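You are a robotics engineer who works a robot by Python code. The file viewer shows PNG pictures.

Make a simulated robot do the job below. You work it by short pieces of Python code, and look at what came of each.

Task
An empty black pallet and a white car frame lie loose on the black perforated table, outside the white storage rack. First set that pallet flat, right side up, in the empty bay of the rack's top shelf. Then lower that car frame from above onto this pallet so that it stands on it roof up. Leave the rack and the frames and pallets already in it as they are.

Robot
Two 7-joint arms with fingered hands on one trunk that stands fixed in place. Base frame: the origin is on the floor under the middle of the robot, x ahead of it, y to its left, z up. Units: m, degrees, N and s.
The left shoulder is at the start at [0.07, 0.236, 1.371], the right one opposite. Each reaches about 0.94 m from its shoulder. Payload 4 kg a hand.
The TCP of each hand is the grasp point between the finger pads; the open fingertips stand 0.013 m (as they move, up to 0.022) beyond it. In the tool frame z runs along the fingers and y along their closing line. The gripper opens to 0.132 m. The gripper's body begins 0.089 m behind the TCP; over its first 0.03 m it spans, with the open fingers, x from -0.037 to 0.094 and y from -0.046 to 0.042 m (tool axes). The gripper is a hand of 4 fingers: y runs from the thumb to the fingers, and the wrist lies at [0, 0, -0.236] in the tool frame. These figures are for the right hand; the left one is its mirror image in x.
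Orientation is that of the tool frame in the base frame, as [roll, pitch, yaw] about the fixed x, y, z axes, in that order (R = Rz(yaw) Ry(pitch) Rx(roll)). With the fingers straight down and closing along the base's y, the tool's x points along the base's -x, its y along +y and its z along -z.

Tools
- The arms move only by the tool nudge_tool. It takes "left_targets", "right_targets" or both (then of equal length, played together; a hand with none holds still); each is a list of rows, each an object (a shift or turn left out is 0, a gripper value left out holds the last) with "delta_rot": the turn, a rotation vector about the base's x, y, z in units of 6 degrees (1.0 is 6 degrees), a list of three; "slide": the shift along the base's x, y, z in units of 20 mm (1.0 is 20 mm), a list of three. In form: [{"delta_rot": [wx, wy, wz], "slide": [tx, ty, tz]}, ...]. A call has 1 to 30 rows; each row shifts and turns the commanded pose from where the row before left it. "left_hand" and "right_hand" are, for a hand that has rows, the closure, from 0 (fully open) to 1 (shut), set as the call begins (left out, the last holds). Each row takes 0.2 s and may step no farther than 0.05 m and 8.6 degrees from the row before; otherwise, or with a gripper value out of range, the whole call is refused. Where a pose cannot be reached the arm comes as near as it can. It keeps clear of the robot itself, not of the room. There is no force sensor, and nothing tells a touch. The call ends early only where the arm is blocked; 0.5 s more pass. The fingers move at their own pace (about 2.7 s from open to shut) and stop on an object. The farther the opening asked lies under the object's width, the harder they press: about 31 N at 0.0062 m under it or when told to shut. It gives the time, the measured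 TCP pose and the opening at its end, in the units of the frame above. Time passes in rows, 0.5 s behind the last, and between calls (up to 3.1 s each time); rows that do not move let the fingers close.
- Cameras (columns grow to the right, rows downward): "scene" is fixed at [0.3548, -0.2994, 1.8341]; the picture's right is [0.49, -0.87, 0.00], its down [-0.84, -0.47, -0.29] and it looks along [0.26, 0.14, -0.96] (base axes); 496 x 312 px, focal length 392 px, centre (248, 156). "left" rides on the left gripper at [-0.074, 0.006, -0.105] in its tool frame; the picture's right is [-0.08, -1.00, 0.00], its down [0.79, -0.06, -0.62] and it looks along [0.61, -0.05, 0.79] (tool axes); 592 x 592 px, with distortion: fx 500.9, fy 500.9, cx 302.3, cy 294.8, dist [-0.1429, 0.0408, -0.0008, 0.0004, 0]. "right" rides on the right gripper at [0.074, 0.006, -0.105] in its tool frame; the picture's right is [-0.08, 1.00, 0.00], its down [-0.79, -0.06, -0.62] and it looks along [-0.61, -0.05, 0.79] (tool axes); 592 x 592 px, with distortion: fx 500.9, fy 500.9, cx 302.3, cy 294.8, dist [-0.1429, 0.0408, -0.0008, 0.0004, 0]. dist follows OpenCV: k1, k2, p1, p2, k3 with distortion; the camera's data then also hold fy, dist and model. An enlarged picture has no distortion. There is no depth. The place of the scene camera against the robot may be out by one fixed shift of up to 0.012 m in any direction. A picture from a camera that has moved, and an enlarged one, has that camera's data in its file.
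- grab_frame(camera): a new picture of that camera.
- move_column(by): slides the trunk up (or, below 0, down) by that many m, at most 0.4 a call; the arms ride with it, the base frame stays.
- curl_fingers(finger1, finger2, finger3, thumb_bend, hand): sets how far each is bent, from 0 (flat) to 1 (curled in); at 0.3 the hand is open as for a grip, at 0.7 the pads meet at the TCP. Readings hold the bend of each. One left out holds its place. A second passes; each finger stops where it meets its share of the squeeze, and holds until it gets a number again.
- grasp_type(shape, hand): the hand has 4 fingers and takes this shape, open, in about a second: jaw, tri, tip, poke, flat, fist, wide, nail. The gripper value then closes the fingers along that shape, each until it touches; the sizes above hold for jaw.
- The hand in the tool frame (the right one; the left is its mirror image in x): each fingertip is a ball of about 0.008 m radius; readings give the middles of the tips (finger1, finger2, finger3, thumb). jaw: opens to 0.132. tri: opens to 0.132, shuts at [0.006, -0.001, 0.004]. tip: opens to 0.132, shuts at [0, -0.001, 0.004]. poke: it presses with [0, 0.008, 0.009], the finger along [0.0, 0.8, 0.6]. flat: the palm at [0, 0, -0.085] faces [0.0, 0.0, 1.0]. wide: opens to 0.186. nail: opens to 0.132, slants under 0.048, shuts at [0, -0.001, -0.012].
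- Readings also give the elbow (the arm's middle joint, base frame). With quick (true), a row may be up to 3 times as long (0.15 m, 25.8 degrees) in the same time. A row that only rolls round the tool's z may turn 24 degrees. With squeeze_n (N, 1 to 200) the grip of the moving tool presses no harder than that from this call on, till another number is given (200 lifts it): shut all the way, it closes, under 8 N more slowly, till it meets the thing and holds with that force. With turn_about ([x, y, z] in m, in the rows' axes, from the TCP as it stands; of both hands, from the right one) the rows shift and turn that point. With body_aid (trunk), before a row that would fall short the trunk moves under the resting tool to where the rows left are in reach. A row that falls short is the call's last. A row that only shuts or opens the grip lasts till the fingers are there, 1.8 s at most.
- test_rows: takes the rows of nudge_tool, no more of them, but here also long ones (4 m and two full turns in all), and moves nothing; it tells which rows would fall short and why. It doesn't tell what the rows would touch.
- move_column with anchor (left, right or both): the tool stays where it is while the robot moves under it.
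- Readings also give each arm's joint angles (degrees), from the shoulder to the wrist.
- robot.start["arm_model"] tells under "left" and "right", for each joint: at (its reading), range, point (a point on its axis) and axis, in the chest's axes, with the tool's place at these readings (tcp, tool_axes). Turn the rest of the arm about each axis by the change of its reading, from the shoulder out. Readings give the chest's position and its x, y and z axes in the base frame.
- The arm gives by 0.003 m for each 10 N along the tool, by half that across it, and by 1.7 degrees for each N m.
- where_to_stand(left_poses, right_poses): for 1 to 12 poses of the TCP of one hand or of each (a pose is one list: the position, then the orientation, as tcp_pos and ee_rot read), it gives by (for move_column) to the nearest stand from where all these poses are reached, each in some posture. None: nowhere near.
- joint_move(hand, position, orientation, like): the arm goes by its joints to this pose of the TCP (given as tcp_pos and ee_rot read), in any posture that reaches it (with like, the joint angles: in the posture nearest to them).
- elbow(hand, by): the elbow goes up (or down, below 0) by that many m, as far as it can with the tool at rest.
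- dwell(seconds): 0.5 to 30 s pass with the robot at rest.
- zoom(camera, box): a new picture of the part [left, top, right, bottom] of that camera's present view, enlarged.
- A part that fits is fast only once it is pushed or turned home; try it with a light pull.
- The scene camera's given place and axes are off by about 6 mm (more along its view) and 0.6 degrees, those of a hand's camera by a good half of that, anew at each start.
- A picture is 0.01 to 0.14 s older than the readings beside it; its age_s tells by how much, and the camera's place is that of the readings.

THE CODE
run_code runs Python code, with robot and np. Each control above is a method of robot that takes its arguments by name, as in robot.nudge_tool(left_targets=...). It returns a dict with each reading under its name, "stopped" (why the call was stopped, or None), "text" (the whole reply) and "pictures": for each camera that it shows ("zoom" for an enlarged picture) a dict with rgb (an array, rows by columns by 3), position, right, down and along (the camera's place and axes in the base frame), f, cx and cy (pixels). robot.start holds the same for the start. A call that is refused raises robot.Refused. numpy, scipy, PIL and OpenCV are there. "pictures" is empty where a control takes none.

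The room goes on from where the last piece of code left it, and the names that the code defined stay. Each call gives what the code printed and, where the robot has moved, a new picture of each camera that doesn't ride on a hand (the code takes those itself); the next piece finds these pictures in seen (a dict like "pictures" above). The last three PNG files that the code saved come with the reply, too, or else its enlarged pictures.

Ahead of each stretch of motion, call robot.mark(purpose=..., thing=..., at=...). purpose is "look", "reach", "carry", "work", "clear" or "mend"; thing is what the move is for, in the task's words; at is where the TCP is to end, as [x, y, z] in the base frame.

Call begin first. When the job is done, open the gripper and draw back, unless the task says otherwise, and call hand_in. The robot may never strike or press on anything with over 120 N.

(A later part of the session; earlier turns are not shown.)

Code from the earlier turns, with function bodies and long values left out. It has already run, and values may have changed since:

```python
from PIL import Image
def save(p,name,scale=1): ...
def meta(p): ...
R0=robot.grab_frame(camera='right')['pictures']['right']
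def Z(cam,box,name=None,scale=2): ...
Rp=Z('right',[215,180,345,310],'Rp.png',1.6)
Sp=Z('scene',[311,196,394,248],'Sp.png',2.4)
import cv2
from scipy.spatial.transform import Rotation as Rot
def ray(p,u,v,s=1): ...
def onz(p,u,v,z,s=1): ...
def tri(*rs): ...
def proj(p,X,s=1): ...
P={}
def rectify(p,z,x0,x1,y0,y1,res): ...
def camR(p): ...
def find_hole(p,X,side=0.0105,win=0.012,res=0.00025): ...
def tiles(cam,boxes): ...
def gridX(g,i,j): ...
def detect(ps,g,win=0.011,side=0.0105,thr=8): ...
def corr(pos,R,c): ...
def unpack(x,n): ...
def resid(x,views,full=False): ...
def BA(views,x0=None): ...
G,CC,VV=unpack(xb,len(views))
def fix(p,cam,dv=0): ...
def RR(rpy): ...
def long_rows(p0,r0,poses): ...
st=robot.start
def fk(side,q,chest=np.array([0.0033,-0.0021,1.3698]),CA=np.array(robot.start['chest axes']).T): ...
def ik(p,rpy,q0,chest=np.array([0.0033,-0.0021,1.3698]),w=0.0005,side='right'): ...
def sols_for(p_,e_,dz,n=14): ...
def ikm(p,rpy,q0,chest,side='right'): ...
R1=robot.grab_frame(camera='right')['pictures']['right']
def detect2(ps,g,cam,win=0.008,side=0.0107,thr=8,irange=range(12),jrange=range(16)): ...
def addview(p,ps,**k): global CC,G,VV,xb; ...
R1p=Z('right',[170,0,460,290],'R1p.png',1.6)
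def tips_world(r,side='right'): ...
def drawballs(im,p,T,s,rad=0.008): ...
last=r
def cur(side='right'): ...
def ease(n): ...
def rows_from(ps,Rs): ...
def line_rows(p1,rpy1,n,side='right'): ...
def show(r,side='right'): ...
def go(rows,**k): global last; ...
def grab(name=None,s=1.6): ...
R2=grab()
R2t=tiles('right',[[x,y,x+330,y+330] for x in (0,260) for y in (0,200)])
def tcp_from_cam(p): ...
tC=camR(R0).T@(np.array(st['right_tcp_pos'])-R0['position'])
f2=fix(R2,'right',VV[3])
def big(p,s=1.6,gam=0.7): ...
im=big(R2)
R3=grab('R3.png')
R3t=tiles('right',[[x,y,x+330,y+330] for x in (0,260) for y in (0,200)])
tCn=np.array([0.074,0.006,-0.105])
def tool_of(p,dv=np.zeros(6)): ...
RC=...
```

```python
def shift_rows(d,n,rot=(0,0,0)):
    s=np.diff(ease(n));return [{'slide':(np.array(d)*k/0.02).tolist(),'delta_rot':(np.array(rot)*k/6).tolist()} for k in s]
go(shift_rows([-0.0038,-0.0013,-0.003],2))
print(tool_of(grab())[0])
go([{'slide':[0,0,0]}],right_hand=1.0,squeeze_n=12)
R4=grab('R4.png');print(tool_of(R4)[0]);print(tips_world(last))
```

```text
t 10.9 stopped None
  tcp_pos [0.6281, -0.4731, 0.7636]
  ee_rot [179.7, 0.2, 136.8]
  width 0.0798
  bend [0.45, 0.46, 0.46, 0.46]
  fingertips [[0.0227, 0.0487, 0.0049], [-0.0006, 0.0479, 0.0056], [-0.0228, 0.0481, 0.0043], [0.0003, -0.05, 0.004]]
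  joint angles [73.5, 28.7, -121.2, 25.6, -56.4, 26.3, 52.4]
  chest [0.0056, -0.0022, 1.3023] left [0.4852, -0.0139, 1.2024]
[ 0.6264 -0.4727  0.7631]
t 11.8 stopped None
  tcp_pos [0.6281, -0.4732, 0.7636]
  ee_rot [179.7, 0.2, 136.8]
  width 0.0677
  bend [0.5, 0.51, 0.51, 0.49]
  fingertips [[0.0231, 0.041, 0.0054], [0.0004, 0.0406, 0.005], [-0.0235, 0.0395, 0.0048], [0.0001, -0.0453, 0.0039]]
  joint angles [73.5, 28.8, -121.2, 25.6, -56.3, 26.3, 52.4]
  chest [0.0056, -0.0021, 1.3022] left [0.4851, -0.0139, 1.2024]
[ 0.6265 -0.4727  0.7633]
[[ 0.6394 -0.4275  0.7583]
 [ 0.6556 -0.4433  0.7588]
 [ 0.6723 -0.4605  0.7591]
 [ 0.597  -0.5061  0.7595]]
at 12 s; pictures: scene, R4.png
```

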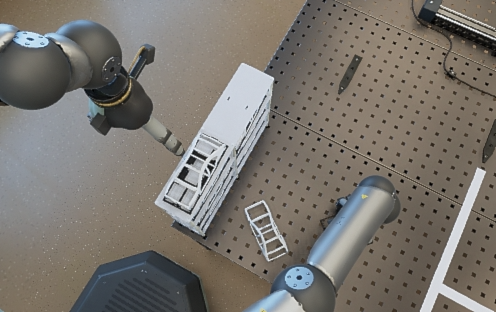

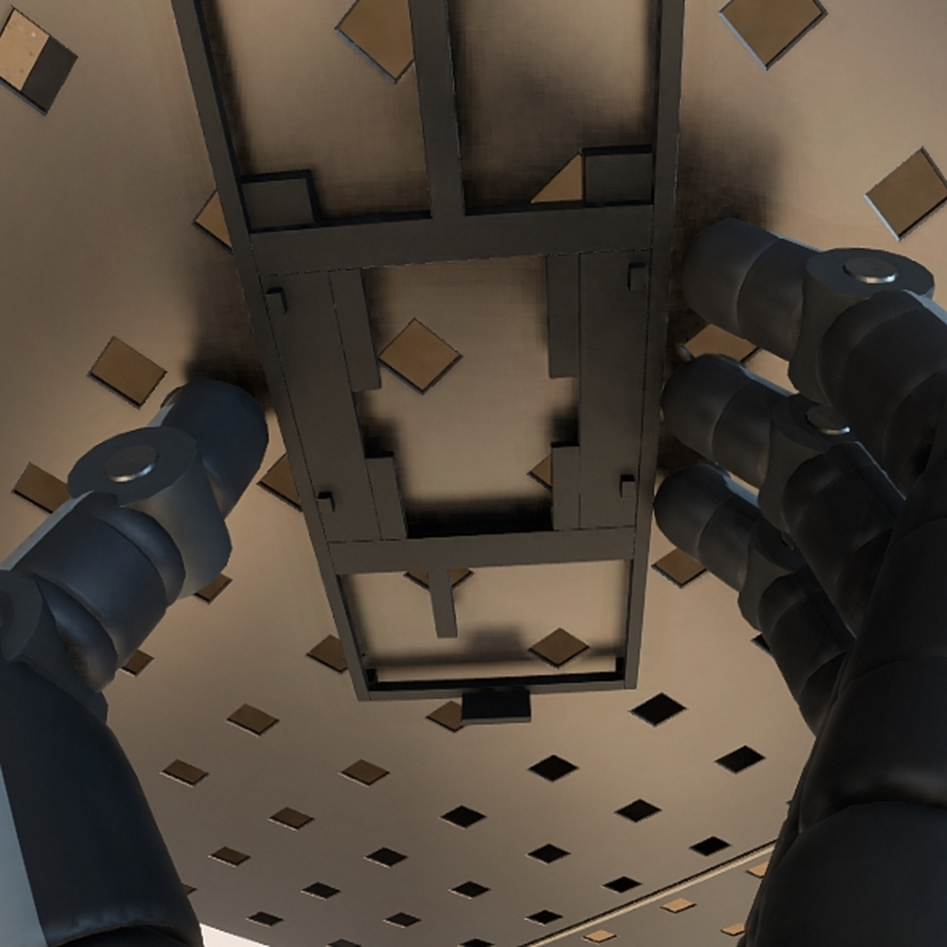

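```python
last=robot.dwell(seconds=0.5);show(last)
R4=grab('R4.png');print(tool_of(R4)[0]);print(tips_world(last))
```

```text
t 12.5 stopped None
  tcp_pos [0.6282, -0.4733, 0.7641]
  ee_rot [179.7, 0.3, 136.8]
  width 0.0612
  bend [0.52, 0.52, 0.52, 0.51]
  fingertips [[0.023, 0.038, 0.0048], [-0.0006, 0.0373, 0.0045], [-0.0228, 0.0378, 0.0053], [0.0001, -0.0411, 0.0044]]
  joint angles [73.6, 28.8, -121.1, 25.7, -56.4, 26.3, 52.3]
  chest [0.0034, -0.0018, 1.3013] left [0.485, -0.0139, 1.2025]
[ 0.6264 -0.4724  0.7642]
[[ 0.6375 -0.4299  0.7594]
 [ 0.6542 -0.4465  0.7598]
 [ 0.6707 -0.4614  0.7591]
 [ 0.6    -0.5032  0.7595]]
at 12 s; pictures: scene, R4.png
```

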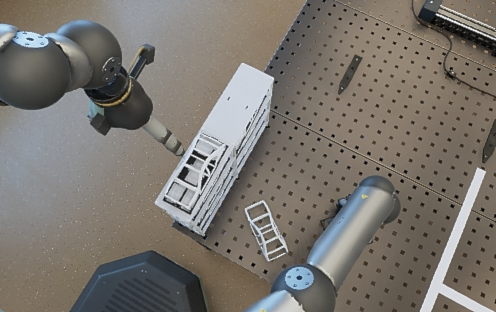

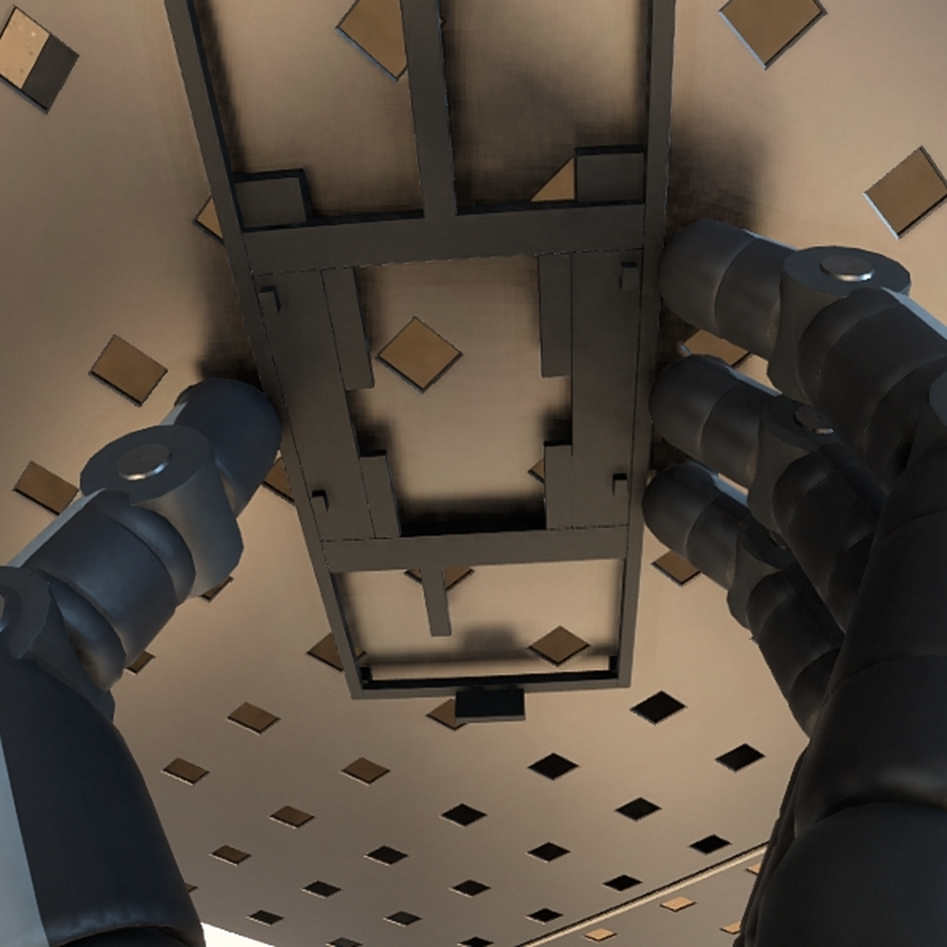

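```python
robot.mark(purpose='carry',thing='empty black pallet',at=[0.675,-0.099,1.045])
go([{'slide':[0,0,v]} for v in (0.15,0.3,0.4,0.4,0.25)])
R5=grab('R5.png');print(tool_of(R5)[0]);print(tips_world(last))
```

```text
t 14.7 stopped None
  tcp_pos [0.6265, -0.4733, 0.7919]
  ee_rot [-179.9, 0.2, 136.8]
  width 0.0139
  bend [0.66, 0.66, 0.68, 0.64]
  fingertips [[0.023, 0.0151, 0.0049], [0.0007, 0.0142, 0.0049], [-0.0228, 0.0107, 0.0063], [0.0004, -0.0196, 0.0045]]
  joint angles [77.8, 33.8, -117.2, 35.0, -60.4, 20.1, 52.3]
  chest [0.0052, -0.0012, 1.3011] left [0.4854, -0.0141, 1.2024]
[ 0.625  -0.4716  0.7912]
[[ 0.6201 -0.4466  0.7869]
 [ 0.6357 -0.4625  0.787 ]
 [ 0.6505 -0.4811  0.7857]
 [ 0.6128 -0.4873  0.7874]]
at 15 s; pictures: scene, R5.png
```

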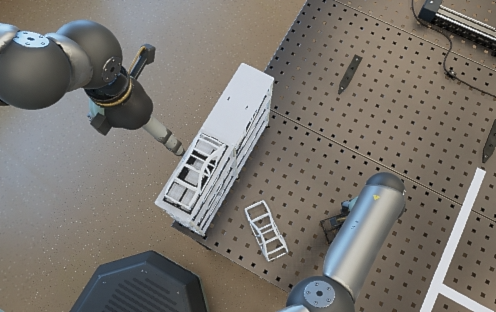

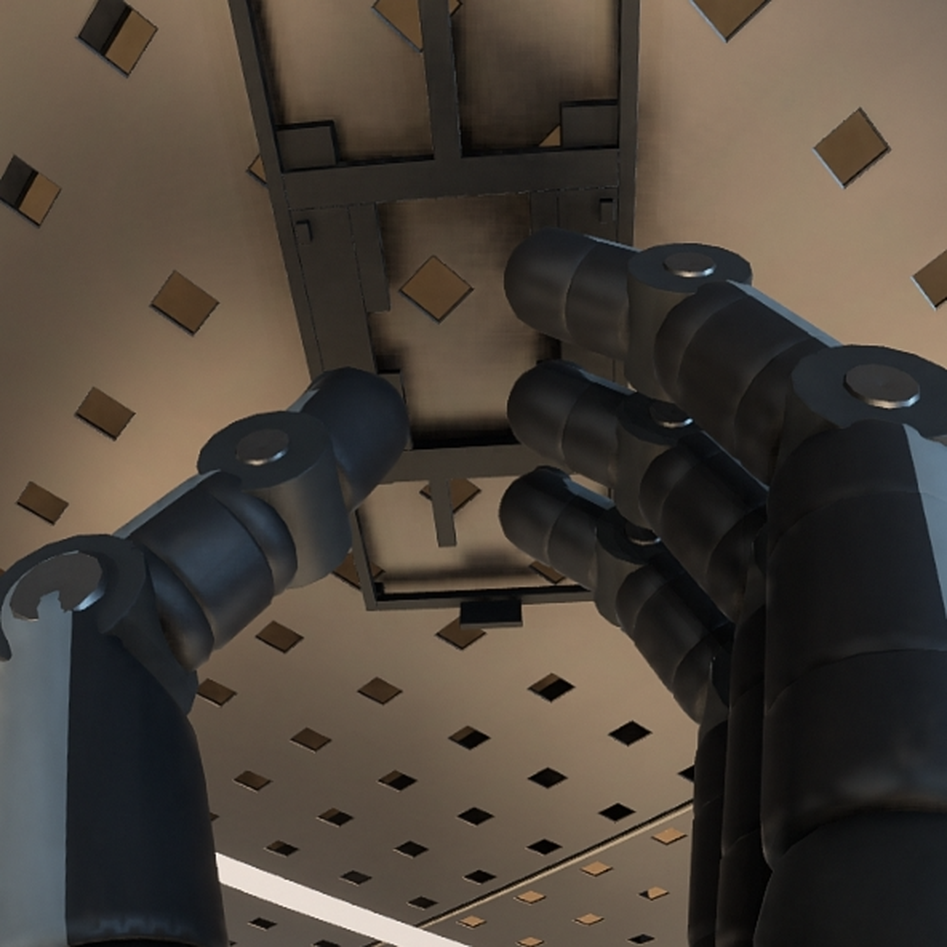

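```python
def rect_obj(p,c,ang,z,xr,yr,res):
    xs=np.arange(xr[0],xr[1],res);ys=np.arange(yr[1],yr[0],-res)
    X,Y=np.meshgrid(xs,ys)
    ca,sa=np.cos(np.radians(ang)),np.sin(np.radians(ang))
    W=np.stack([c[0]+ca*X.ravel()-sa*Y.ravel(),c[1]+sa*X.ravel()+ca*Y.ravel(),np.full(X.size,z)],1)
    uv=proj(p,W)
    im=cv2.remap(np.asarray(p['rgb']).astype(np.uint8),uv[:,0].reshape(X.shape).astype(np.float32),uv[:,1].reshape(X.shape).astype(np.float32),cv2.INTER_CUBIC)
    return im
def ticks(im,xr,yr,res,step=0.01):
    im=im.copy()
    for x in np.arange(np.ceil(xr[0]/step)*step,xr[1],step):
        u=int(round((x-xr[0])/res));cv2.line(im,(u,0),(u,8),(255,255,0),1);cv2.putText(im,'%d'%round(x*1000),(u-10,20),0,0.35,(255,255,0),1)
    for y in np.arange(np.ceil(yr[0]/step)*step,yr[1],step):
        v=int(round((yr[1]-y)/res));cv2.line(im,(0,v),(8,v),(255,255,0),1);cv2.putText(im,'%d'%round(y*1000),(10,v+4),0,0.35,(255,255,0),1)
    return im
def gam(im,g=0.55): return np.clip(255*(im/255.)**g,0,255).astype(np.uint8)
fRp=fix(Rp,'right',VV[1]);fSp=fix(Sp,'scene',VV[0]);fR1p=fix(R1p,'right',VV[2]);f2=fix(R2,'right',VV[3])
xr=(-0.1,0.1);yr=(-0.04,0.04);res=0.0002
ims=[ticks(gam(rect_obj(p,(0.6253,-0.4733),-42.97,0.7566,xr,yr,res)),xr,yr,res) for p in (fRp,fSp,f2)]
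Image.fromarray(np.vstack(ims)).save('pal.png')
Lp=Z('left',[390,0,560,170],'Lp.png',1.6)
```

```text
at 15 s; pictures: pal.png, Lp.png
```

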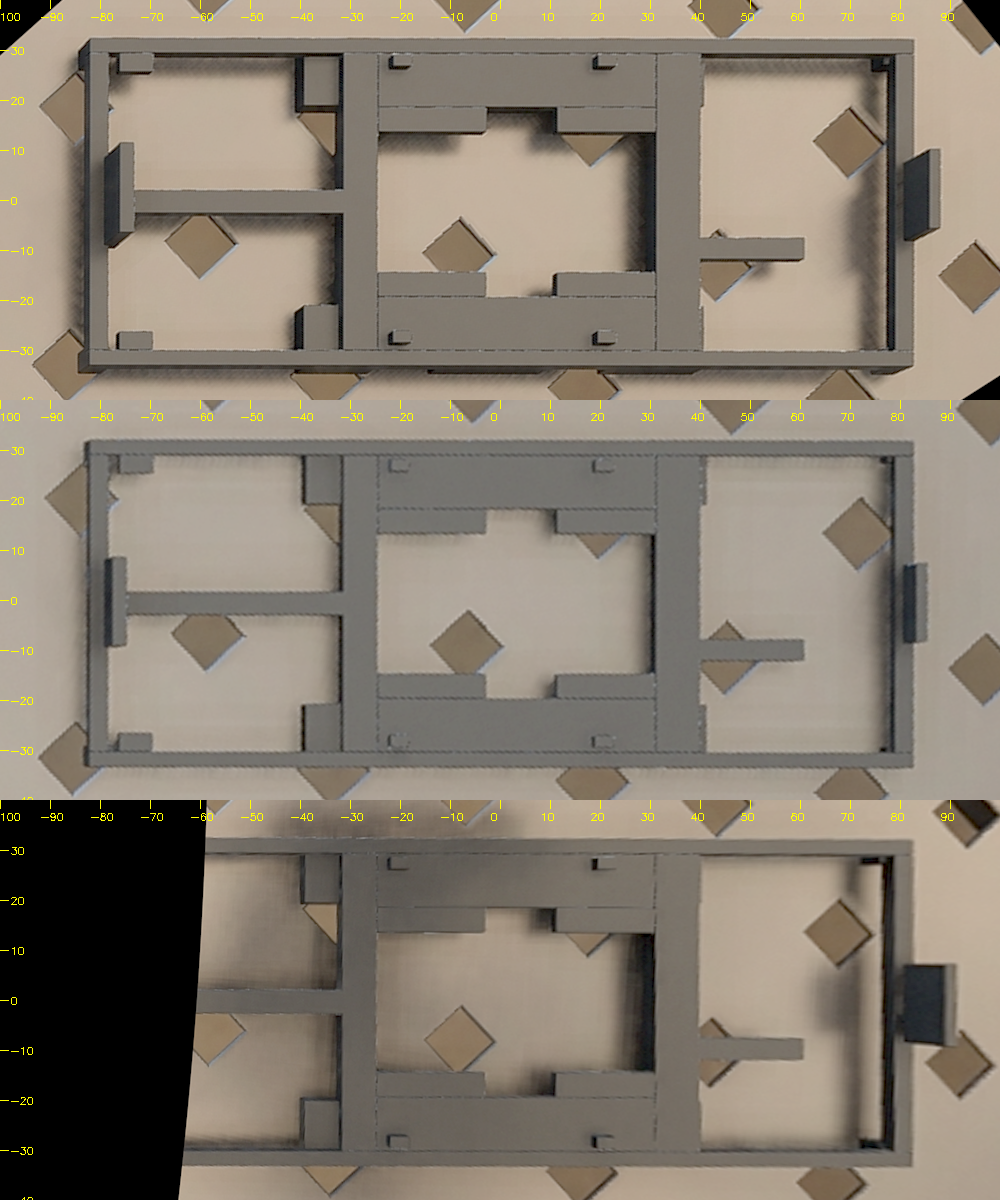

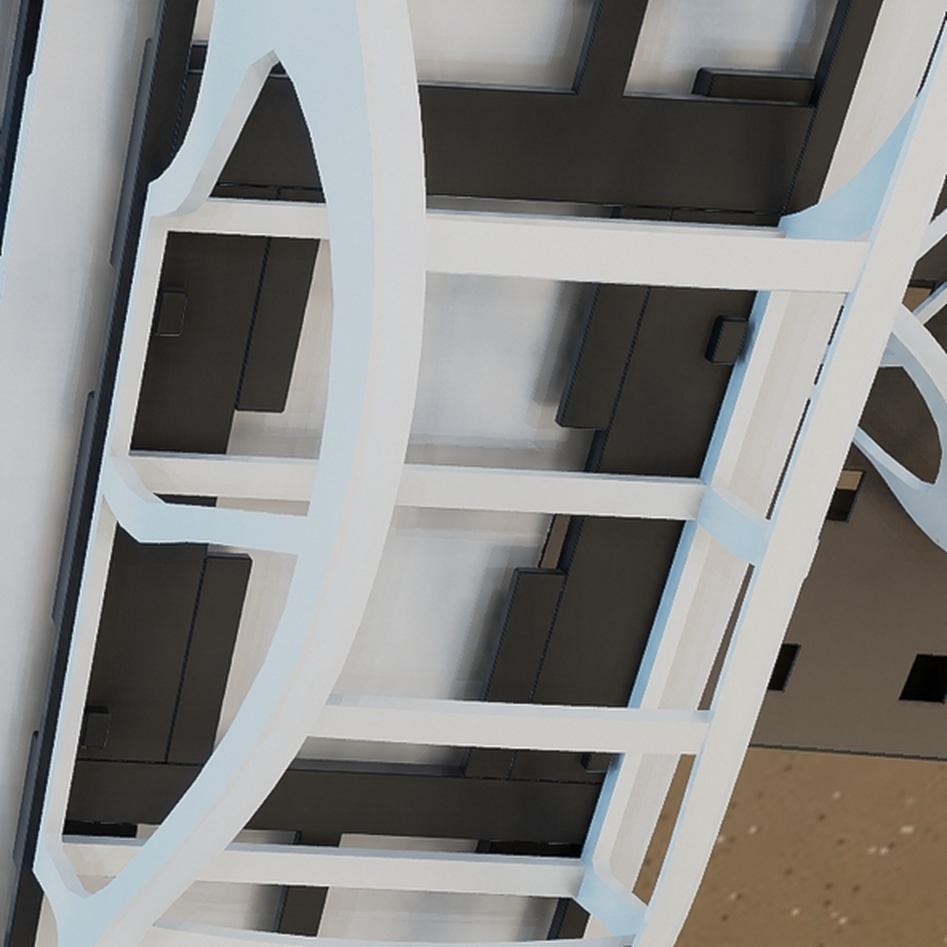

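```python
robot.mark(purpose='mend',thing='empty black pallet',at=[0.641,-0.457,0.755])
last=robot.grasp_type(shape='nail',hand='right');show(last)
R6=grab('R6.png');print(tool_of(R6)[0])
R6t=tiles('right',[[x,y,x+330,y+330] for x in (0,260) for y in (0,200)])
R6p=Z('right',[120,0,520,400],'R6p.png',1.6)
```

```text
t 15.9 stopped None
  tcp_pos [0.6265, -0.4734, 0.7919]
  ee_rot [-179.8, 0.2, 136.8]
  width 0.1321
  bend [0.09, 0.32, 0.1, 0.31]
  fingertips [[0.0237, 0.0946, -0.0064], [0.0, 0.0701, 0.0064], [-0.0234, 0.0938, -0.006], [-0.0006, -0.0704, 0.0058]]
  joint angles [77.8, 33.9, -117.1, 35.1, -60.3, 20.1, 52.3]
  chest [0.0051, -0.0013, 1.3011] left [0.4853, -0.0141, 1.2024]
[ 0.6249 -0.4718  0.7913]
at 16 s; pictures: scene, R6.png, R6p.png
```

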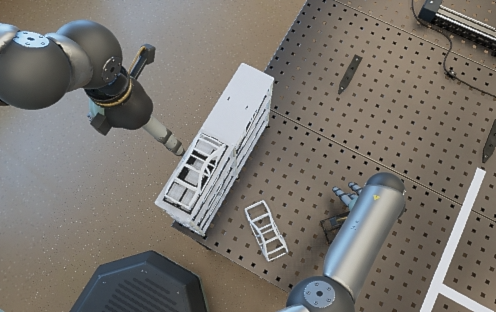

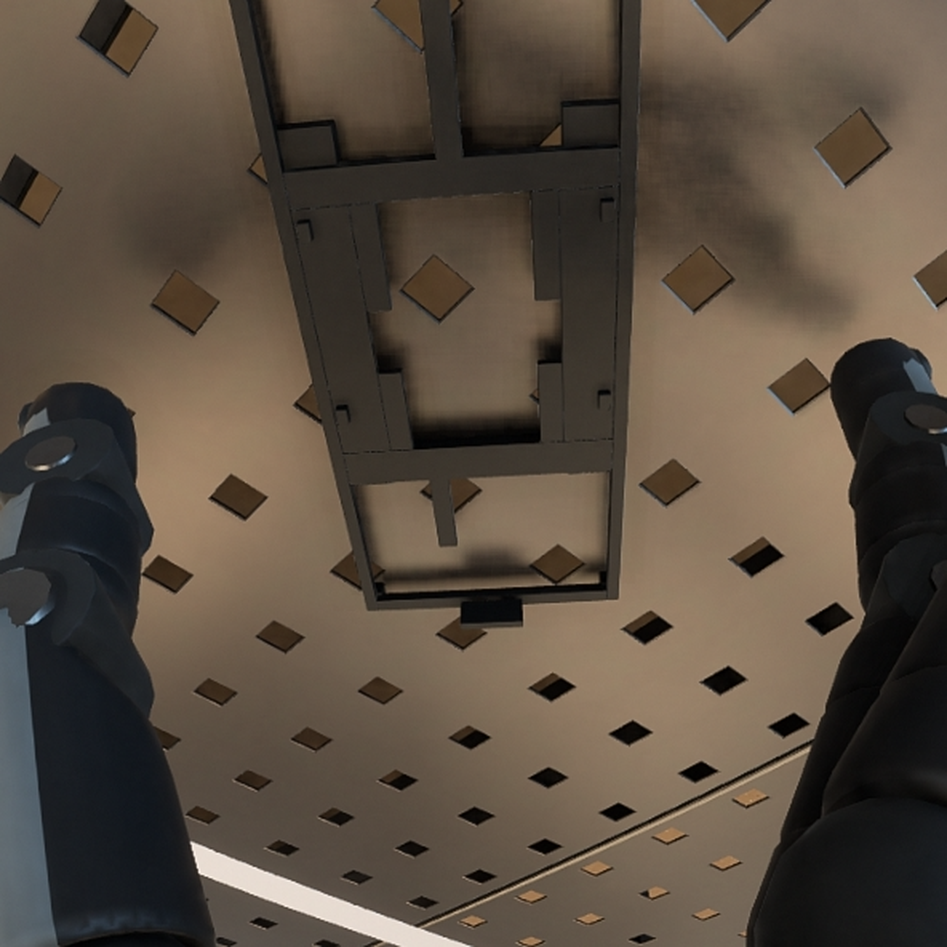

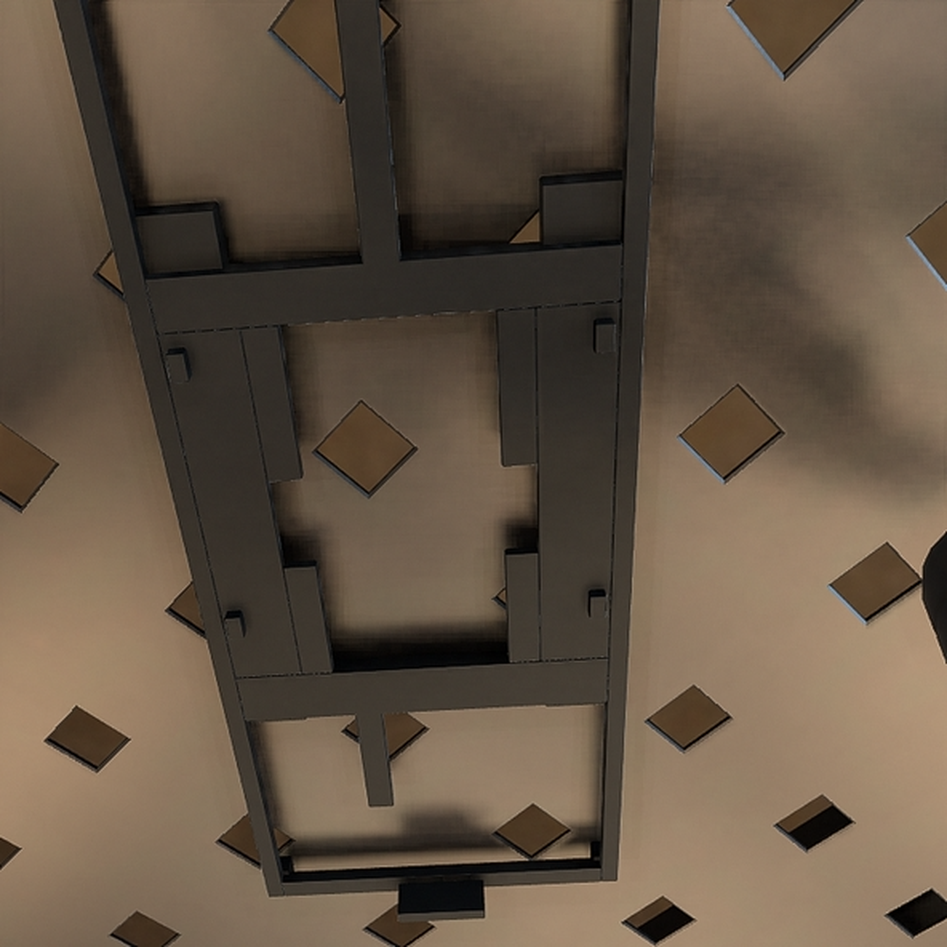

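```python
addview(R6,R6t)
fR6p=fix(R6p,'right',VV[5])
def fit2d(model,W):
    m=np.array(model,float);w=np.array(W)[:,:2];mc=m.mean(0);wc=w.mean(0)
    a=m-mc;b=w-wc;th=np.arctan2((a[:,0]*b[:,1]-a[:,1]*b[:,0]).sum(),(a*b).sum())
    R=np.array([[np.cos(th),-np.sin(th)],[np.sin(th),np.cos(th)]]);t=wc-R@mc
    return t,np.degrees(th),np.round((m@R.T+t-w)*1000,2)
mod=np.array([[82.5,32.5],[82.5,-32.5],[-24.5,14],[-24.5,-14.2],[-3,14],[-3,-14.2],[60.8,-9.5]])/1000
px=[(616,880),(269,896),(496,310),(280,326),(503,465),(302,479),(381,806)]
W=[onz(fR6p,*u,0.7566,1.6) for u in px]
pt,pa,e=fit2d(mod,W);print(pt,pa,e)
def pal2w(x,y,t=None,a=None):
    t=pt if t is None else t;a=np.radians(pa if a is None else a)
    return np.array([t[0]+np.cos(a)*x-np.sin(a)*y,t[1]+np.sin(a)*x+np.cos(a)*y])
tg=pal2w(0.004,-0.0257+0.001);print(tg)
p0,_=tool_of(R6,VV[5])
d=np.r_[tg,0.780]-p0;print(d)
go(shift_rows(d,8),right_hand=0.79,squeeze_n=200)
R7=grab('R7.png');print(tool_of(R7)[0])
```

```text
holes 46
grid [ 0.3965 -0.1404  0.75   -0.0008  0.0366  0.0372] sd [0.0024 0.0011 0.0024 0.0036 0.0001 0.    ]
scene [ 0.0007 -0.0024  0.0072] [ 0.4533 -0.0106  0.4429]
right [ 0.0005  0.0011 -0.0001] [ 0.0013  0.0777 -0.2765]
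220 med err mm 0.045 [ 0.0021 -0.0079  0.0234] [ 0.0181 -0.0004  0.0177]
238 med err mm 0.052 [ 0.0456 -0.0004 -0.0356] [-0.023   0.0772 -0.0272]
58 med err mm 0.093 [-0.1688  0.0013  0.2708] [0.0716 0.0008 0.0275]
50 med err mm 0.107 [-0.1227 -0.0794  0.0842] [-0.0153 -0.063   0.0299]
31 med err mm 0.165 [ 0.5175 -0.691  -0.4161] [ 0.0382  0.0542 -0.0921]
46 med err mm 0.129 [-0.2603  0.7979  0.094 ] [-0.0715 -0.0607  0.0312]
[ 0.6223 -0.4739] -43.26093933264308 [[ 0.25 -0.06]
 [ 0.12  0.07]
 [ 0.15  0.25]
 [-0.36 -0.09]
 [ 0.04  0.02]
 [-0.2   0.1 ]
 [-0.01 -0.29]]
[ 0.6083 -0.4946]
[-0.0169 -0.022  -0.0118]
t 18.0 stopped None
  tcp_pos [0.6091, -0.4942, 0.78]
  ee_rot [-179.8, 0.2, 136.8]
  width 0.0408
  bend [0.01, 0.66, 0.0, 0.42]
  fingertips [[0.0227, 0.1032, -0.0123], [0.0005, 0.0222, -0.0105], [-0.0223, 0.1039, -0.0121], [0.0004, -0.0298, -0.0135]]
  joint angles [76.5, 37.1, -116.4, 37.0, -58.8, 19.1, 51.0]
  chest [0.0051, -0.0013, 1.3011] left [0.4855, -0.014, 1.2023]
[ 0.6078 -0.4948  0.7796]
at 18 s; pictures: scene, R7.png
```

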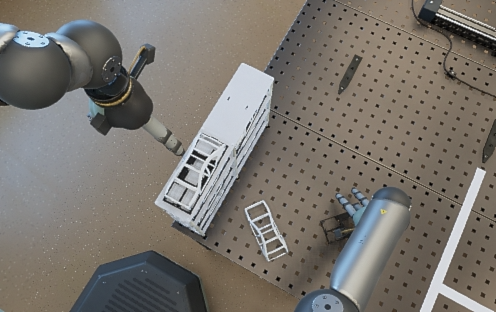

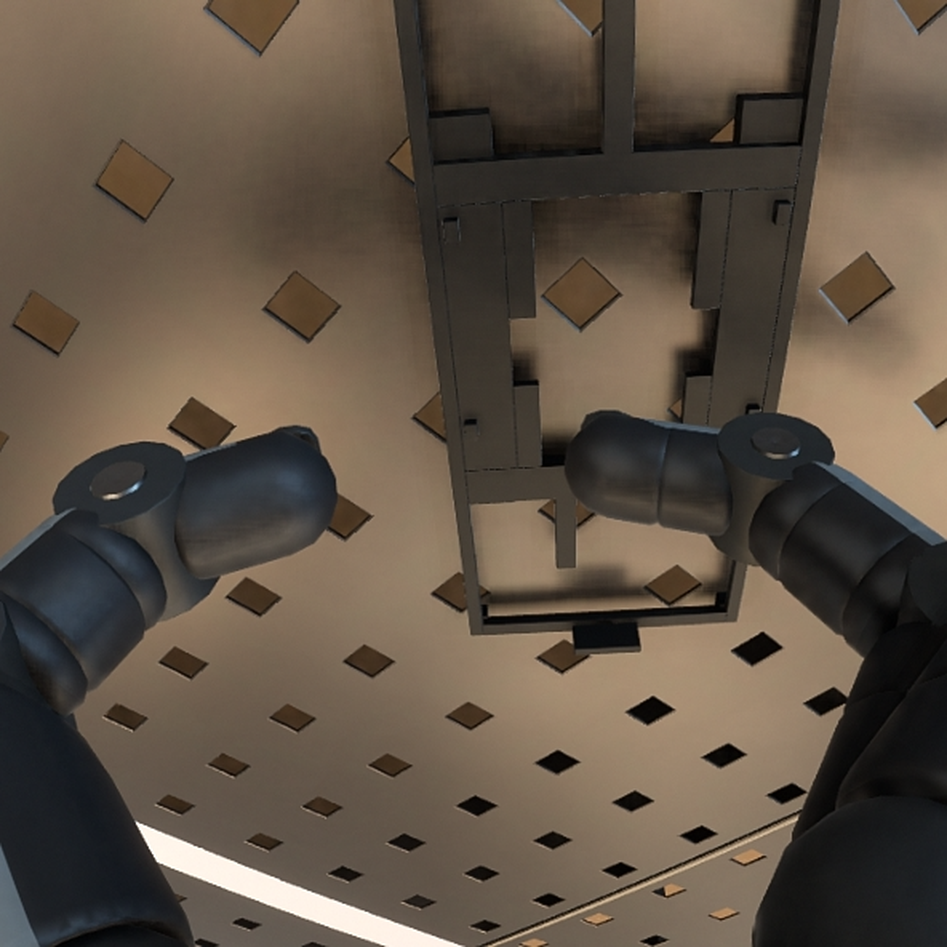

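```python
last=robot.dwell(seconds=0.5);show(last)
R7=grab();f7=fix(R7,'right');print(tool_of(R7))
R7z=Z('right',[100,170,500,570])
im=big(R7z,2.0,0.55)
tp,tr=tool_of(R7)
T=tp+tr.apply(np.array(last['right_fingertips']))
drawballs(im,fix(R7z,'right'),T[[1,3]],2.0)
Image.fromarray(im[:800]).save('ov.png')
Sz=Z('scene',[300,170,400,260],'Sz.png',2.4)
```

```text
t 18.6 stopped None
  tcp_pos [0.609, -0.4943, 0.78]
  ee_rot [-179.8, 0.2, 136.8]
  width 0.0273
  bend [0.01, 0.69, 0.02, 0.5]
  fingertips [[0.0224, 0.1026, -0.012], [0.0002, 0.0193, -0.0106], [-0.023, 0.1012, -0.011], [0.0003, -0.0236, -0.0134]]
  joint angles [76.5, 37.1, -116.4, 37.0, -58.8, 19.1, 51.0]
  chest [0.005, -0.0014, 1.3011] left [0.4854, -0.0141, 1.2024]
(array([ 0.6077, -0.4949,  0.7796]), Rotation.from_matrix(array([[-0.7303,  0.6831,  0.0019],
                            [ 0.6831,  0.7303, -0.0056],
                            [-0.0052, -0.0028, -1.    ]])))
at 19 s; pictures: scene, ov.png, Sz.png
```

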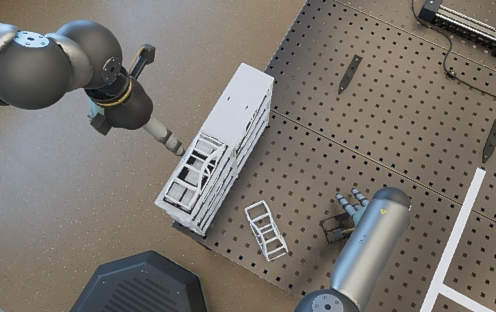

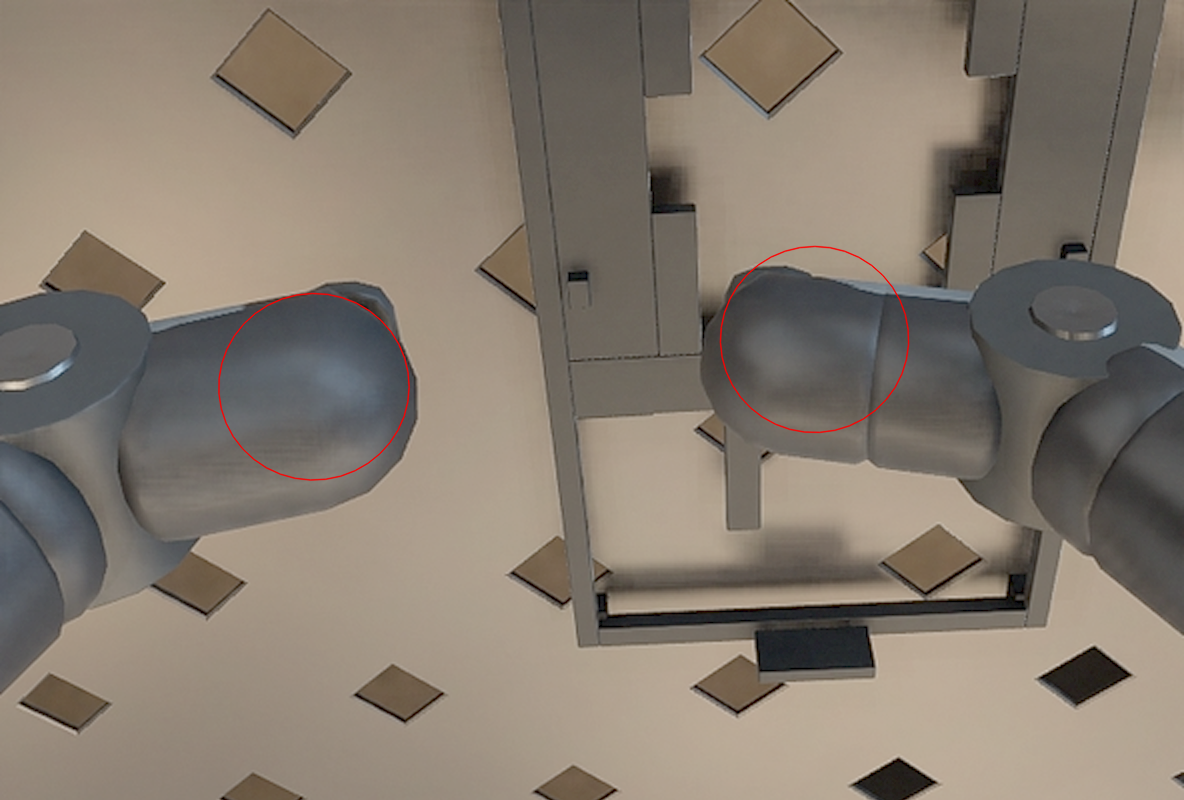

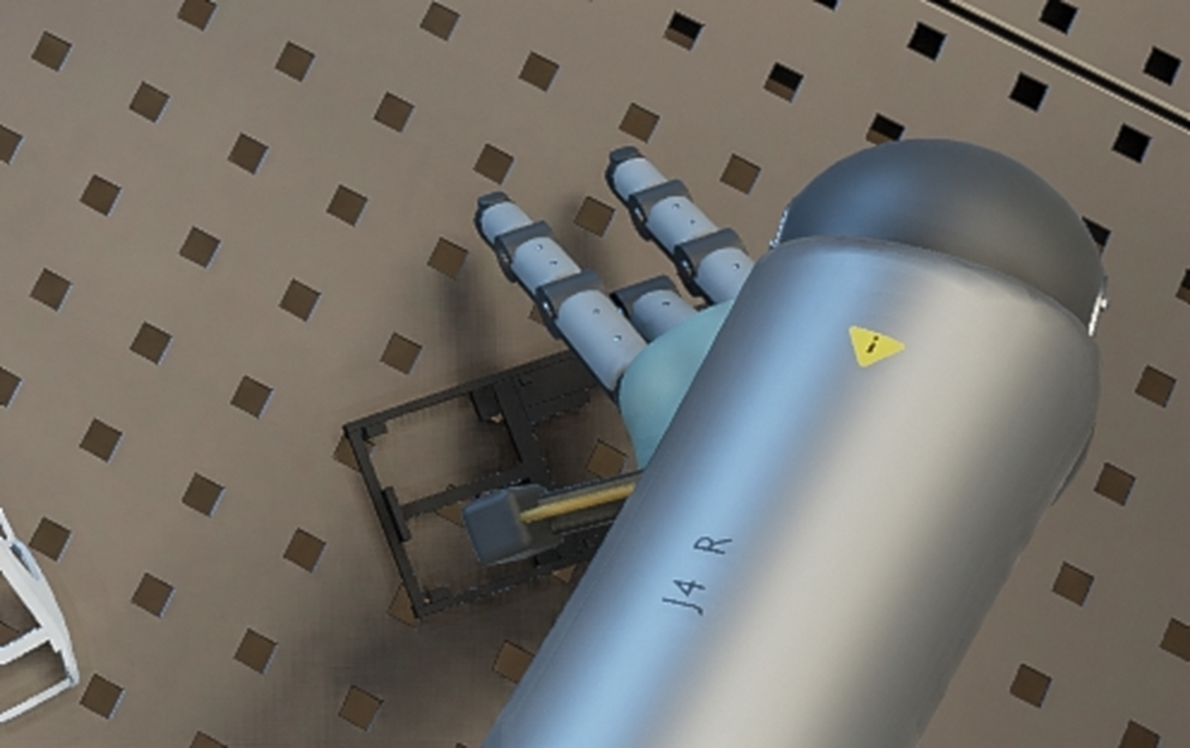

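```python
fz=fix(R7z,'right')
def intool(p,u,v,s,tp,tr,axis,val):
    o,d=ray(p,u,v,s);o=tr.inv().apply(o-tp);d=tr.inv().apply(d)
    return o+d*(val-o[axis])/d[axis]
for n,uv,xs_ in (('fknuck',(1075,313),(0.009,0.011)),('tknuck',(22,355),(0.009,0.011,0.013)),('tnail',(380,289),(0.003,0.005,0.007)),('fnail',(738,275),(0.003,0.005,0.007))):
    print(n,[intool(fz,*uv,2.0,tp,tr,0,x) for x in xs_])
a1=Z('right',[170,250,250,330]);a2=Z('right',[320,240,400,320])
Image.fromarray(np.hstack([big(a1,1.2,0.45),big(a2,1.2,0.45)])).save('ov.png')
```

```text
fknuck [array([ 0.009 ,  0.0377, -0.0207]), array([ 0.011 ,  0.0367, -0.0233])]
tknuck [array([ 0.009 , -0.0447, -0.0183]), array([ 0.011 , -0.0431, -0.021 ]), array([ 0.013 , -0.0415, -0.0238])]
tnail [array([ 0.003 , -0.0188, -0.0032]), array([ 0.005 , -0.0181, -0.0061]), array([ 0.007 , -0.0173, -0.0091])]
fnail [array([ 0.003 ,  0.0134, -0.0043]), array([ 0.005 ,  0.0132, -0.0072]), array([ 0.007 ,  0.013 , -0.0101])]
at 19 s; pictures: ov.png
```

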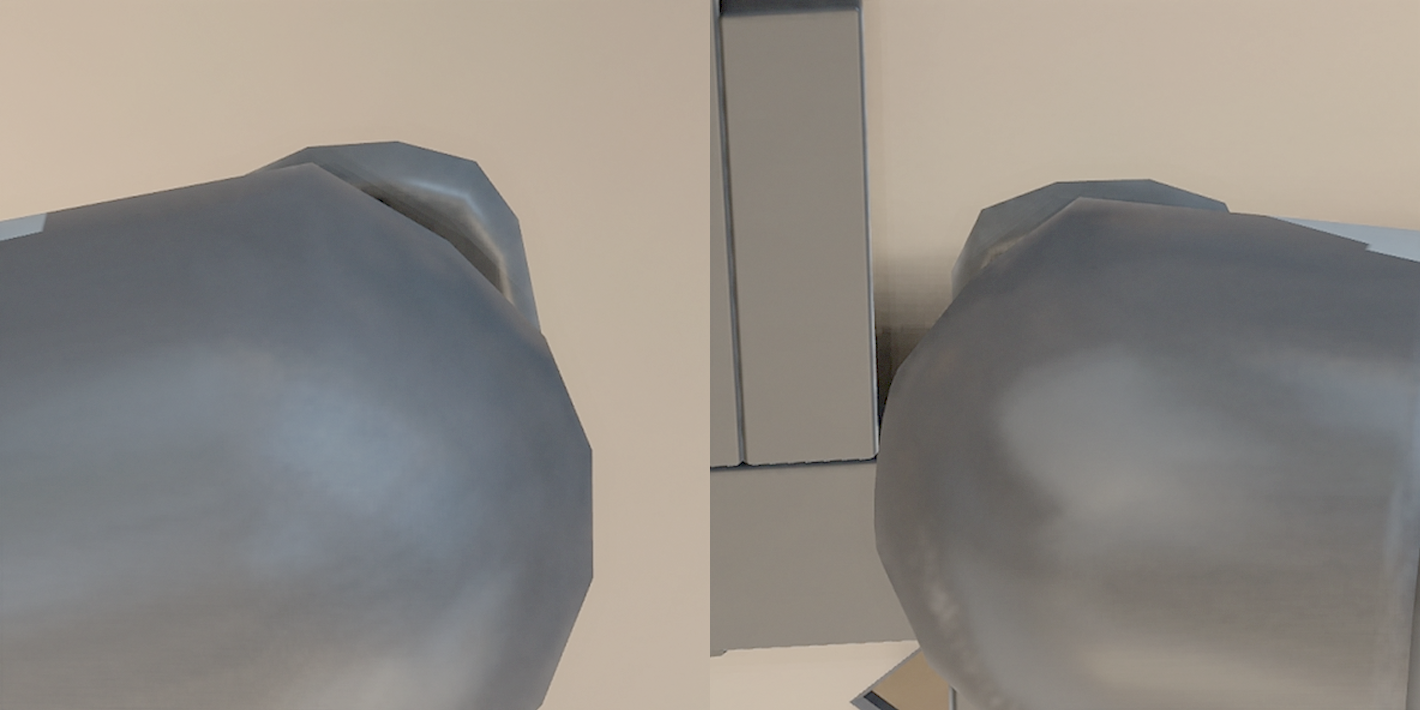

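```python
print(intool(fz,415,390,2.0,tp,tr,0,0.0),intool(fz,702,360,2.0,tp,tr,0,0.0))
tg=pal2w(-0.0090,-0.0208);p0,_=tool_of(R7)
d=np.r_[tg,0.7475]-p0;print(d)
n=8;sz=np.diff(ease(n));sl=np.r_[np.diff(ease(4)),np.zeros(4)]
go([{'slide':[d[0]*a/0.02,d[1]*a/0.02,d[2]*b/0.02]} for a,b in zip(sl,sz)])
R8=grab();print(tool_of(R8)[0])
R8z=Z('right',[100,120,500,520]);Image.fromarray(big(R8z,2.0,0.55)[:900]).save('ov.png')
```

```text
[ 0.     -0.0149 -0.0143] [ 0.      0.0096 -0.0124]
[-0.0062  0.012  -0.0321]
t 20.3 stopped None
  tcp_pos [0.6032, -0.4822, 0.749]
  ee_rot [-179.8, 0.2, 136.8]
  width 0.027
  bend [0.02, 0.67, 0.02, 0.5]
  fingertips [[0.0236, 0.1018, -0.0109], [-0.0002, 0.0214, -0.0101], [-0.0236, 0.1009, -0.0107], [0.0003, -0.0236, -0.0134]]
  joint angles [72.7, 35.4, -115.3, 35.5, -56.2, 18.2, 52.2]
  chest [0.0051, -0.0013, 1.3011] left [0.4854, -0.014, 1.2023]
[ 0.6028 -0.482   0.7489]
at 20 s; pictures: scene, ov.png
```

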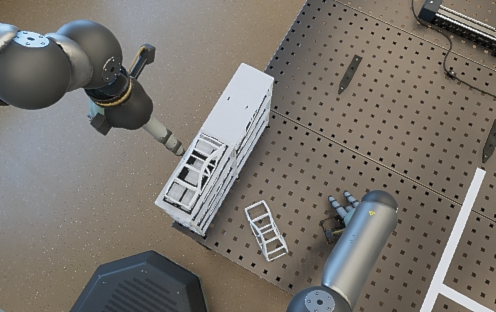

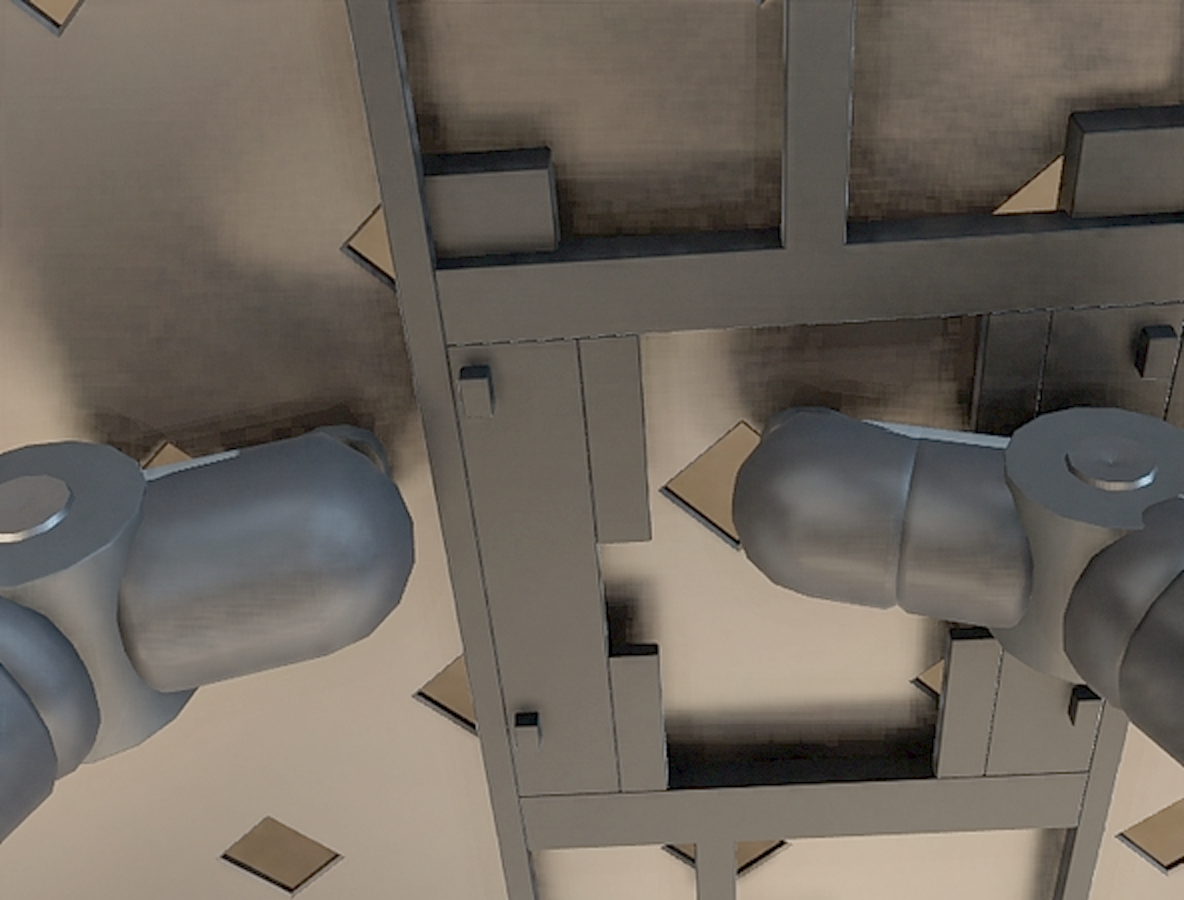

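```python
ty=np.array([np.sin(np.radians(43.2)),np.cos(np.radians(43.2)),0])
go(shift_rows(-0.001*ty+[0,0,-0.0025],2))
R9=grab();print(tool_of(R9)[0])
R9z=Z('right',[100,120,500,520]);Image.fromarray(big(R9z,2.0,0.55)[:900]).save('ov.png')
```

```text
t 21.1 stopped None
  tcp_pos [0.6019, -0.4855, 0.7478]
  ee_rot [179.9, 0.3, 136.8]
  width 0.0282
  bend [0.02, 0.67, 0.02, 0.5]
  fingertips [[0.0236, 0.1018, -0.0109], [0.0, 0.0218, -0.0124], [-0.0236, 0.1009, -0.0107], [0.0003, -0.0236, -0.0134]]
  joint angles [72.4, 35.5, -115.2, 35.2, -55.8, 18.4, 51.9]
  chest [0.0046, -0.0004, 1.3015] left [0.485, -0.014, 1.2025]
[ 0.601  -0.4832  0.7465]
at 21 s; pictures: scene, ov.png
```

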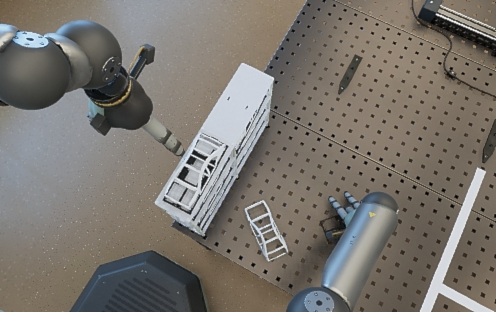

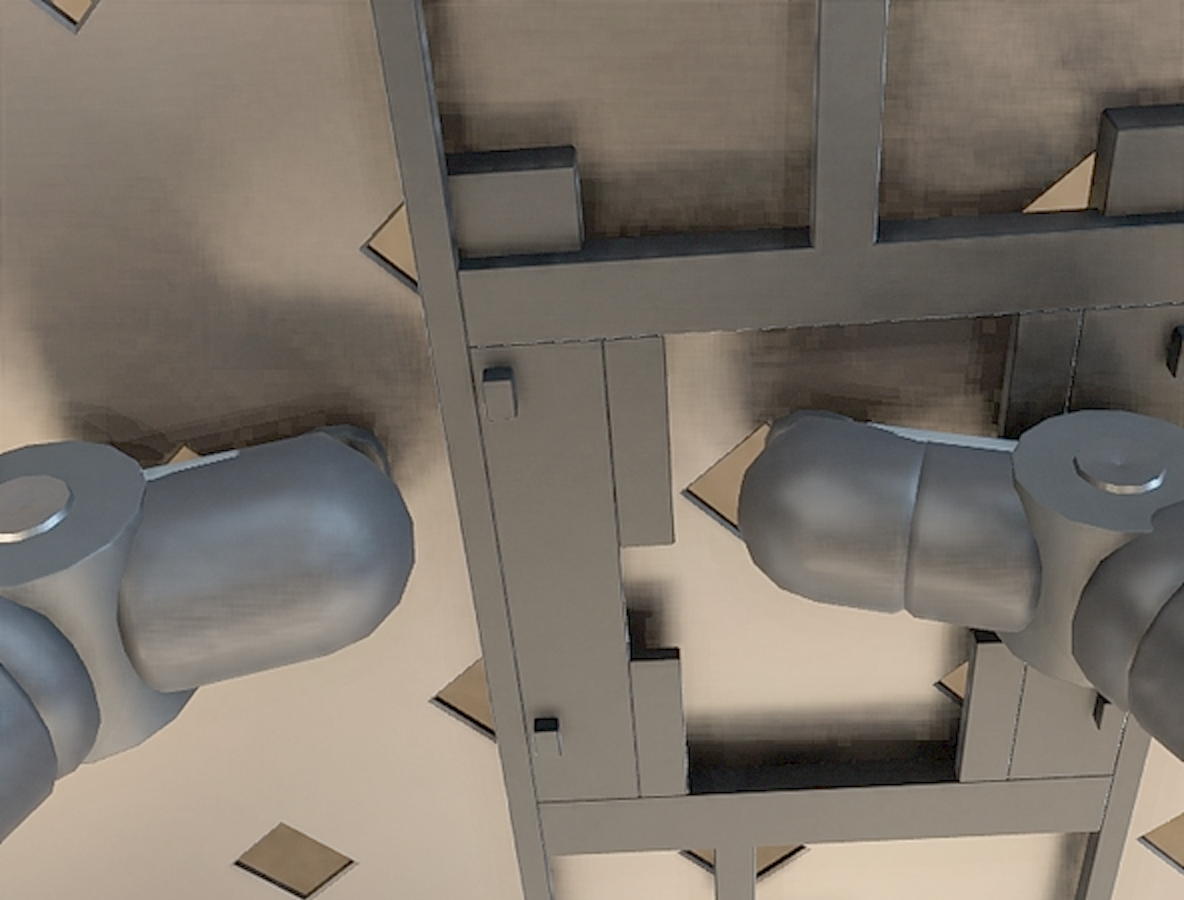

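```python
go(shift_rows([0,0,-0.0015],1))
R10=grab();print(tool_of(R10)[0])
A_=big(Z('right',[100,120,500,520]),2.0,0.55)[250:750]
go([{'slide':[0,0,0]}]*5,right_hand=1.0,squeeze_n=5)
R11=grab();print(tool_of(R11)[0])
B_=big(Z('right',[100,120,500,520]),2.0,0.55)[250:750]
Image.fromarray(np.vstack([A_,B_])).save('ov.png')
```

```text
t 21.6 stopped None
  tcp_pos [0.605, -0.4838, 0.7482]
  ee_rot [179.7, 0.2, 137.0]
  width 0.0282
  bend [0.02, 0.67, 0.02, 0.5]
  fingertips [[0.0236, 0.1018, -0.0109], [0.0001, 0.0204, -0.0118], [-0.0236, 0.1009, -0.0107], [0.0003, -0.0236, -0.0134]]
  joint angles [72.2, 35.1, -115.3, 34.3, -55.6, 18.9, 51.7]
  chest [0.0031, -0.0012, 1.3017] left [0.4844, -0.0132, 1.2025]
[ 0.6021 -0.4829  0.7462]
t 23.5 stopped None
  tcp_pos [0.6036, -0.4831, 0.7483]
  ee_rot [179.4, 0.2, 136.9]
  width 0.0134
  bend [0.06, 0.73, 0.06, 0.52]
  fingertips [[0.023, 0.0968, -0.0084], [0.0001, 0.01, -0.0122], [-0.0229, 0.0976, -0.007], [-0.0003, -0.0193, -0.0134]]
  joint angles [72.2, 35.3, -115.1, 34.6, -55.4, 18.9, 51.7]
  chest [0.0033, -0.0012, 1.3016] left [0.4847, -0.0135, 1.2024]
[ 0.6025 -0.4835  0.7473]
at 23 s; pictures: scene, ov.png
```

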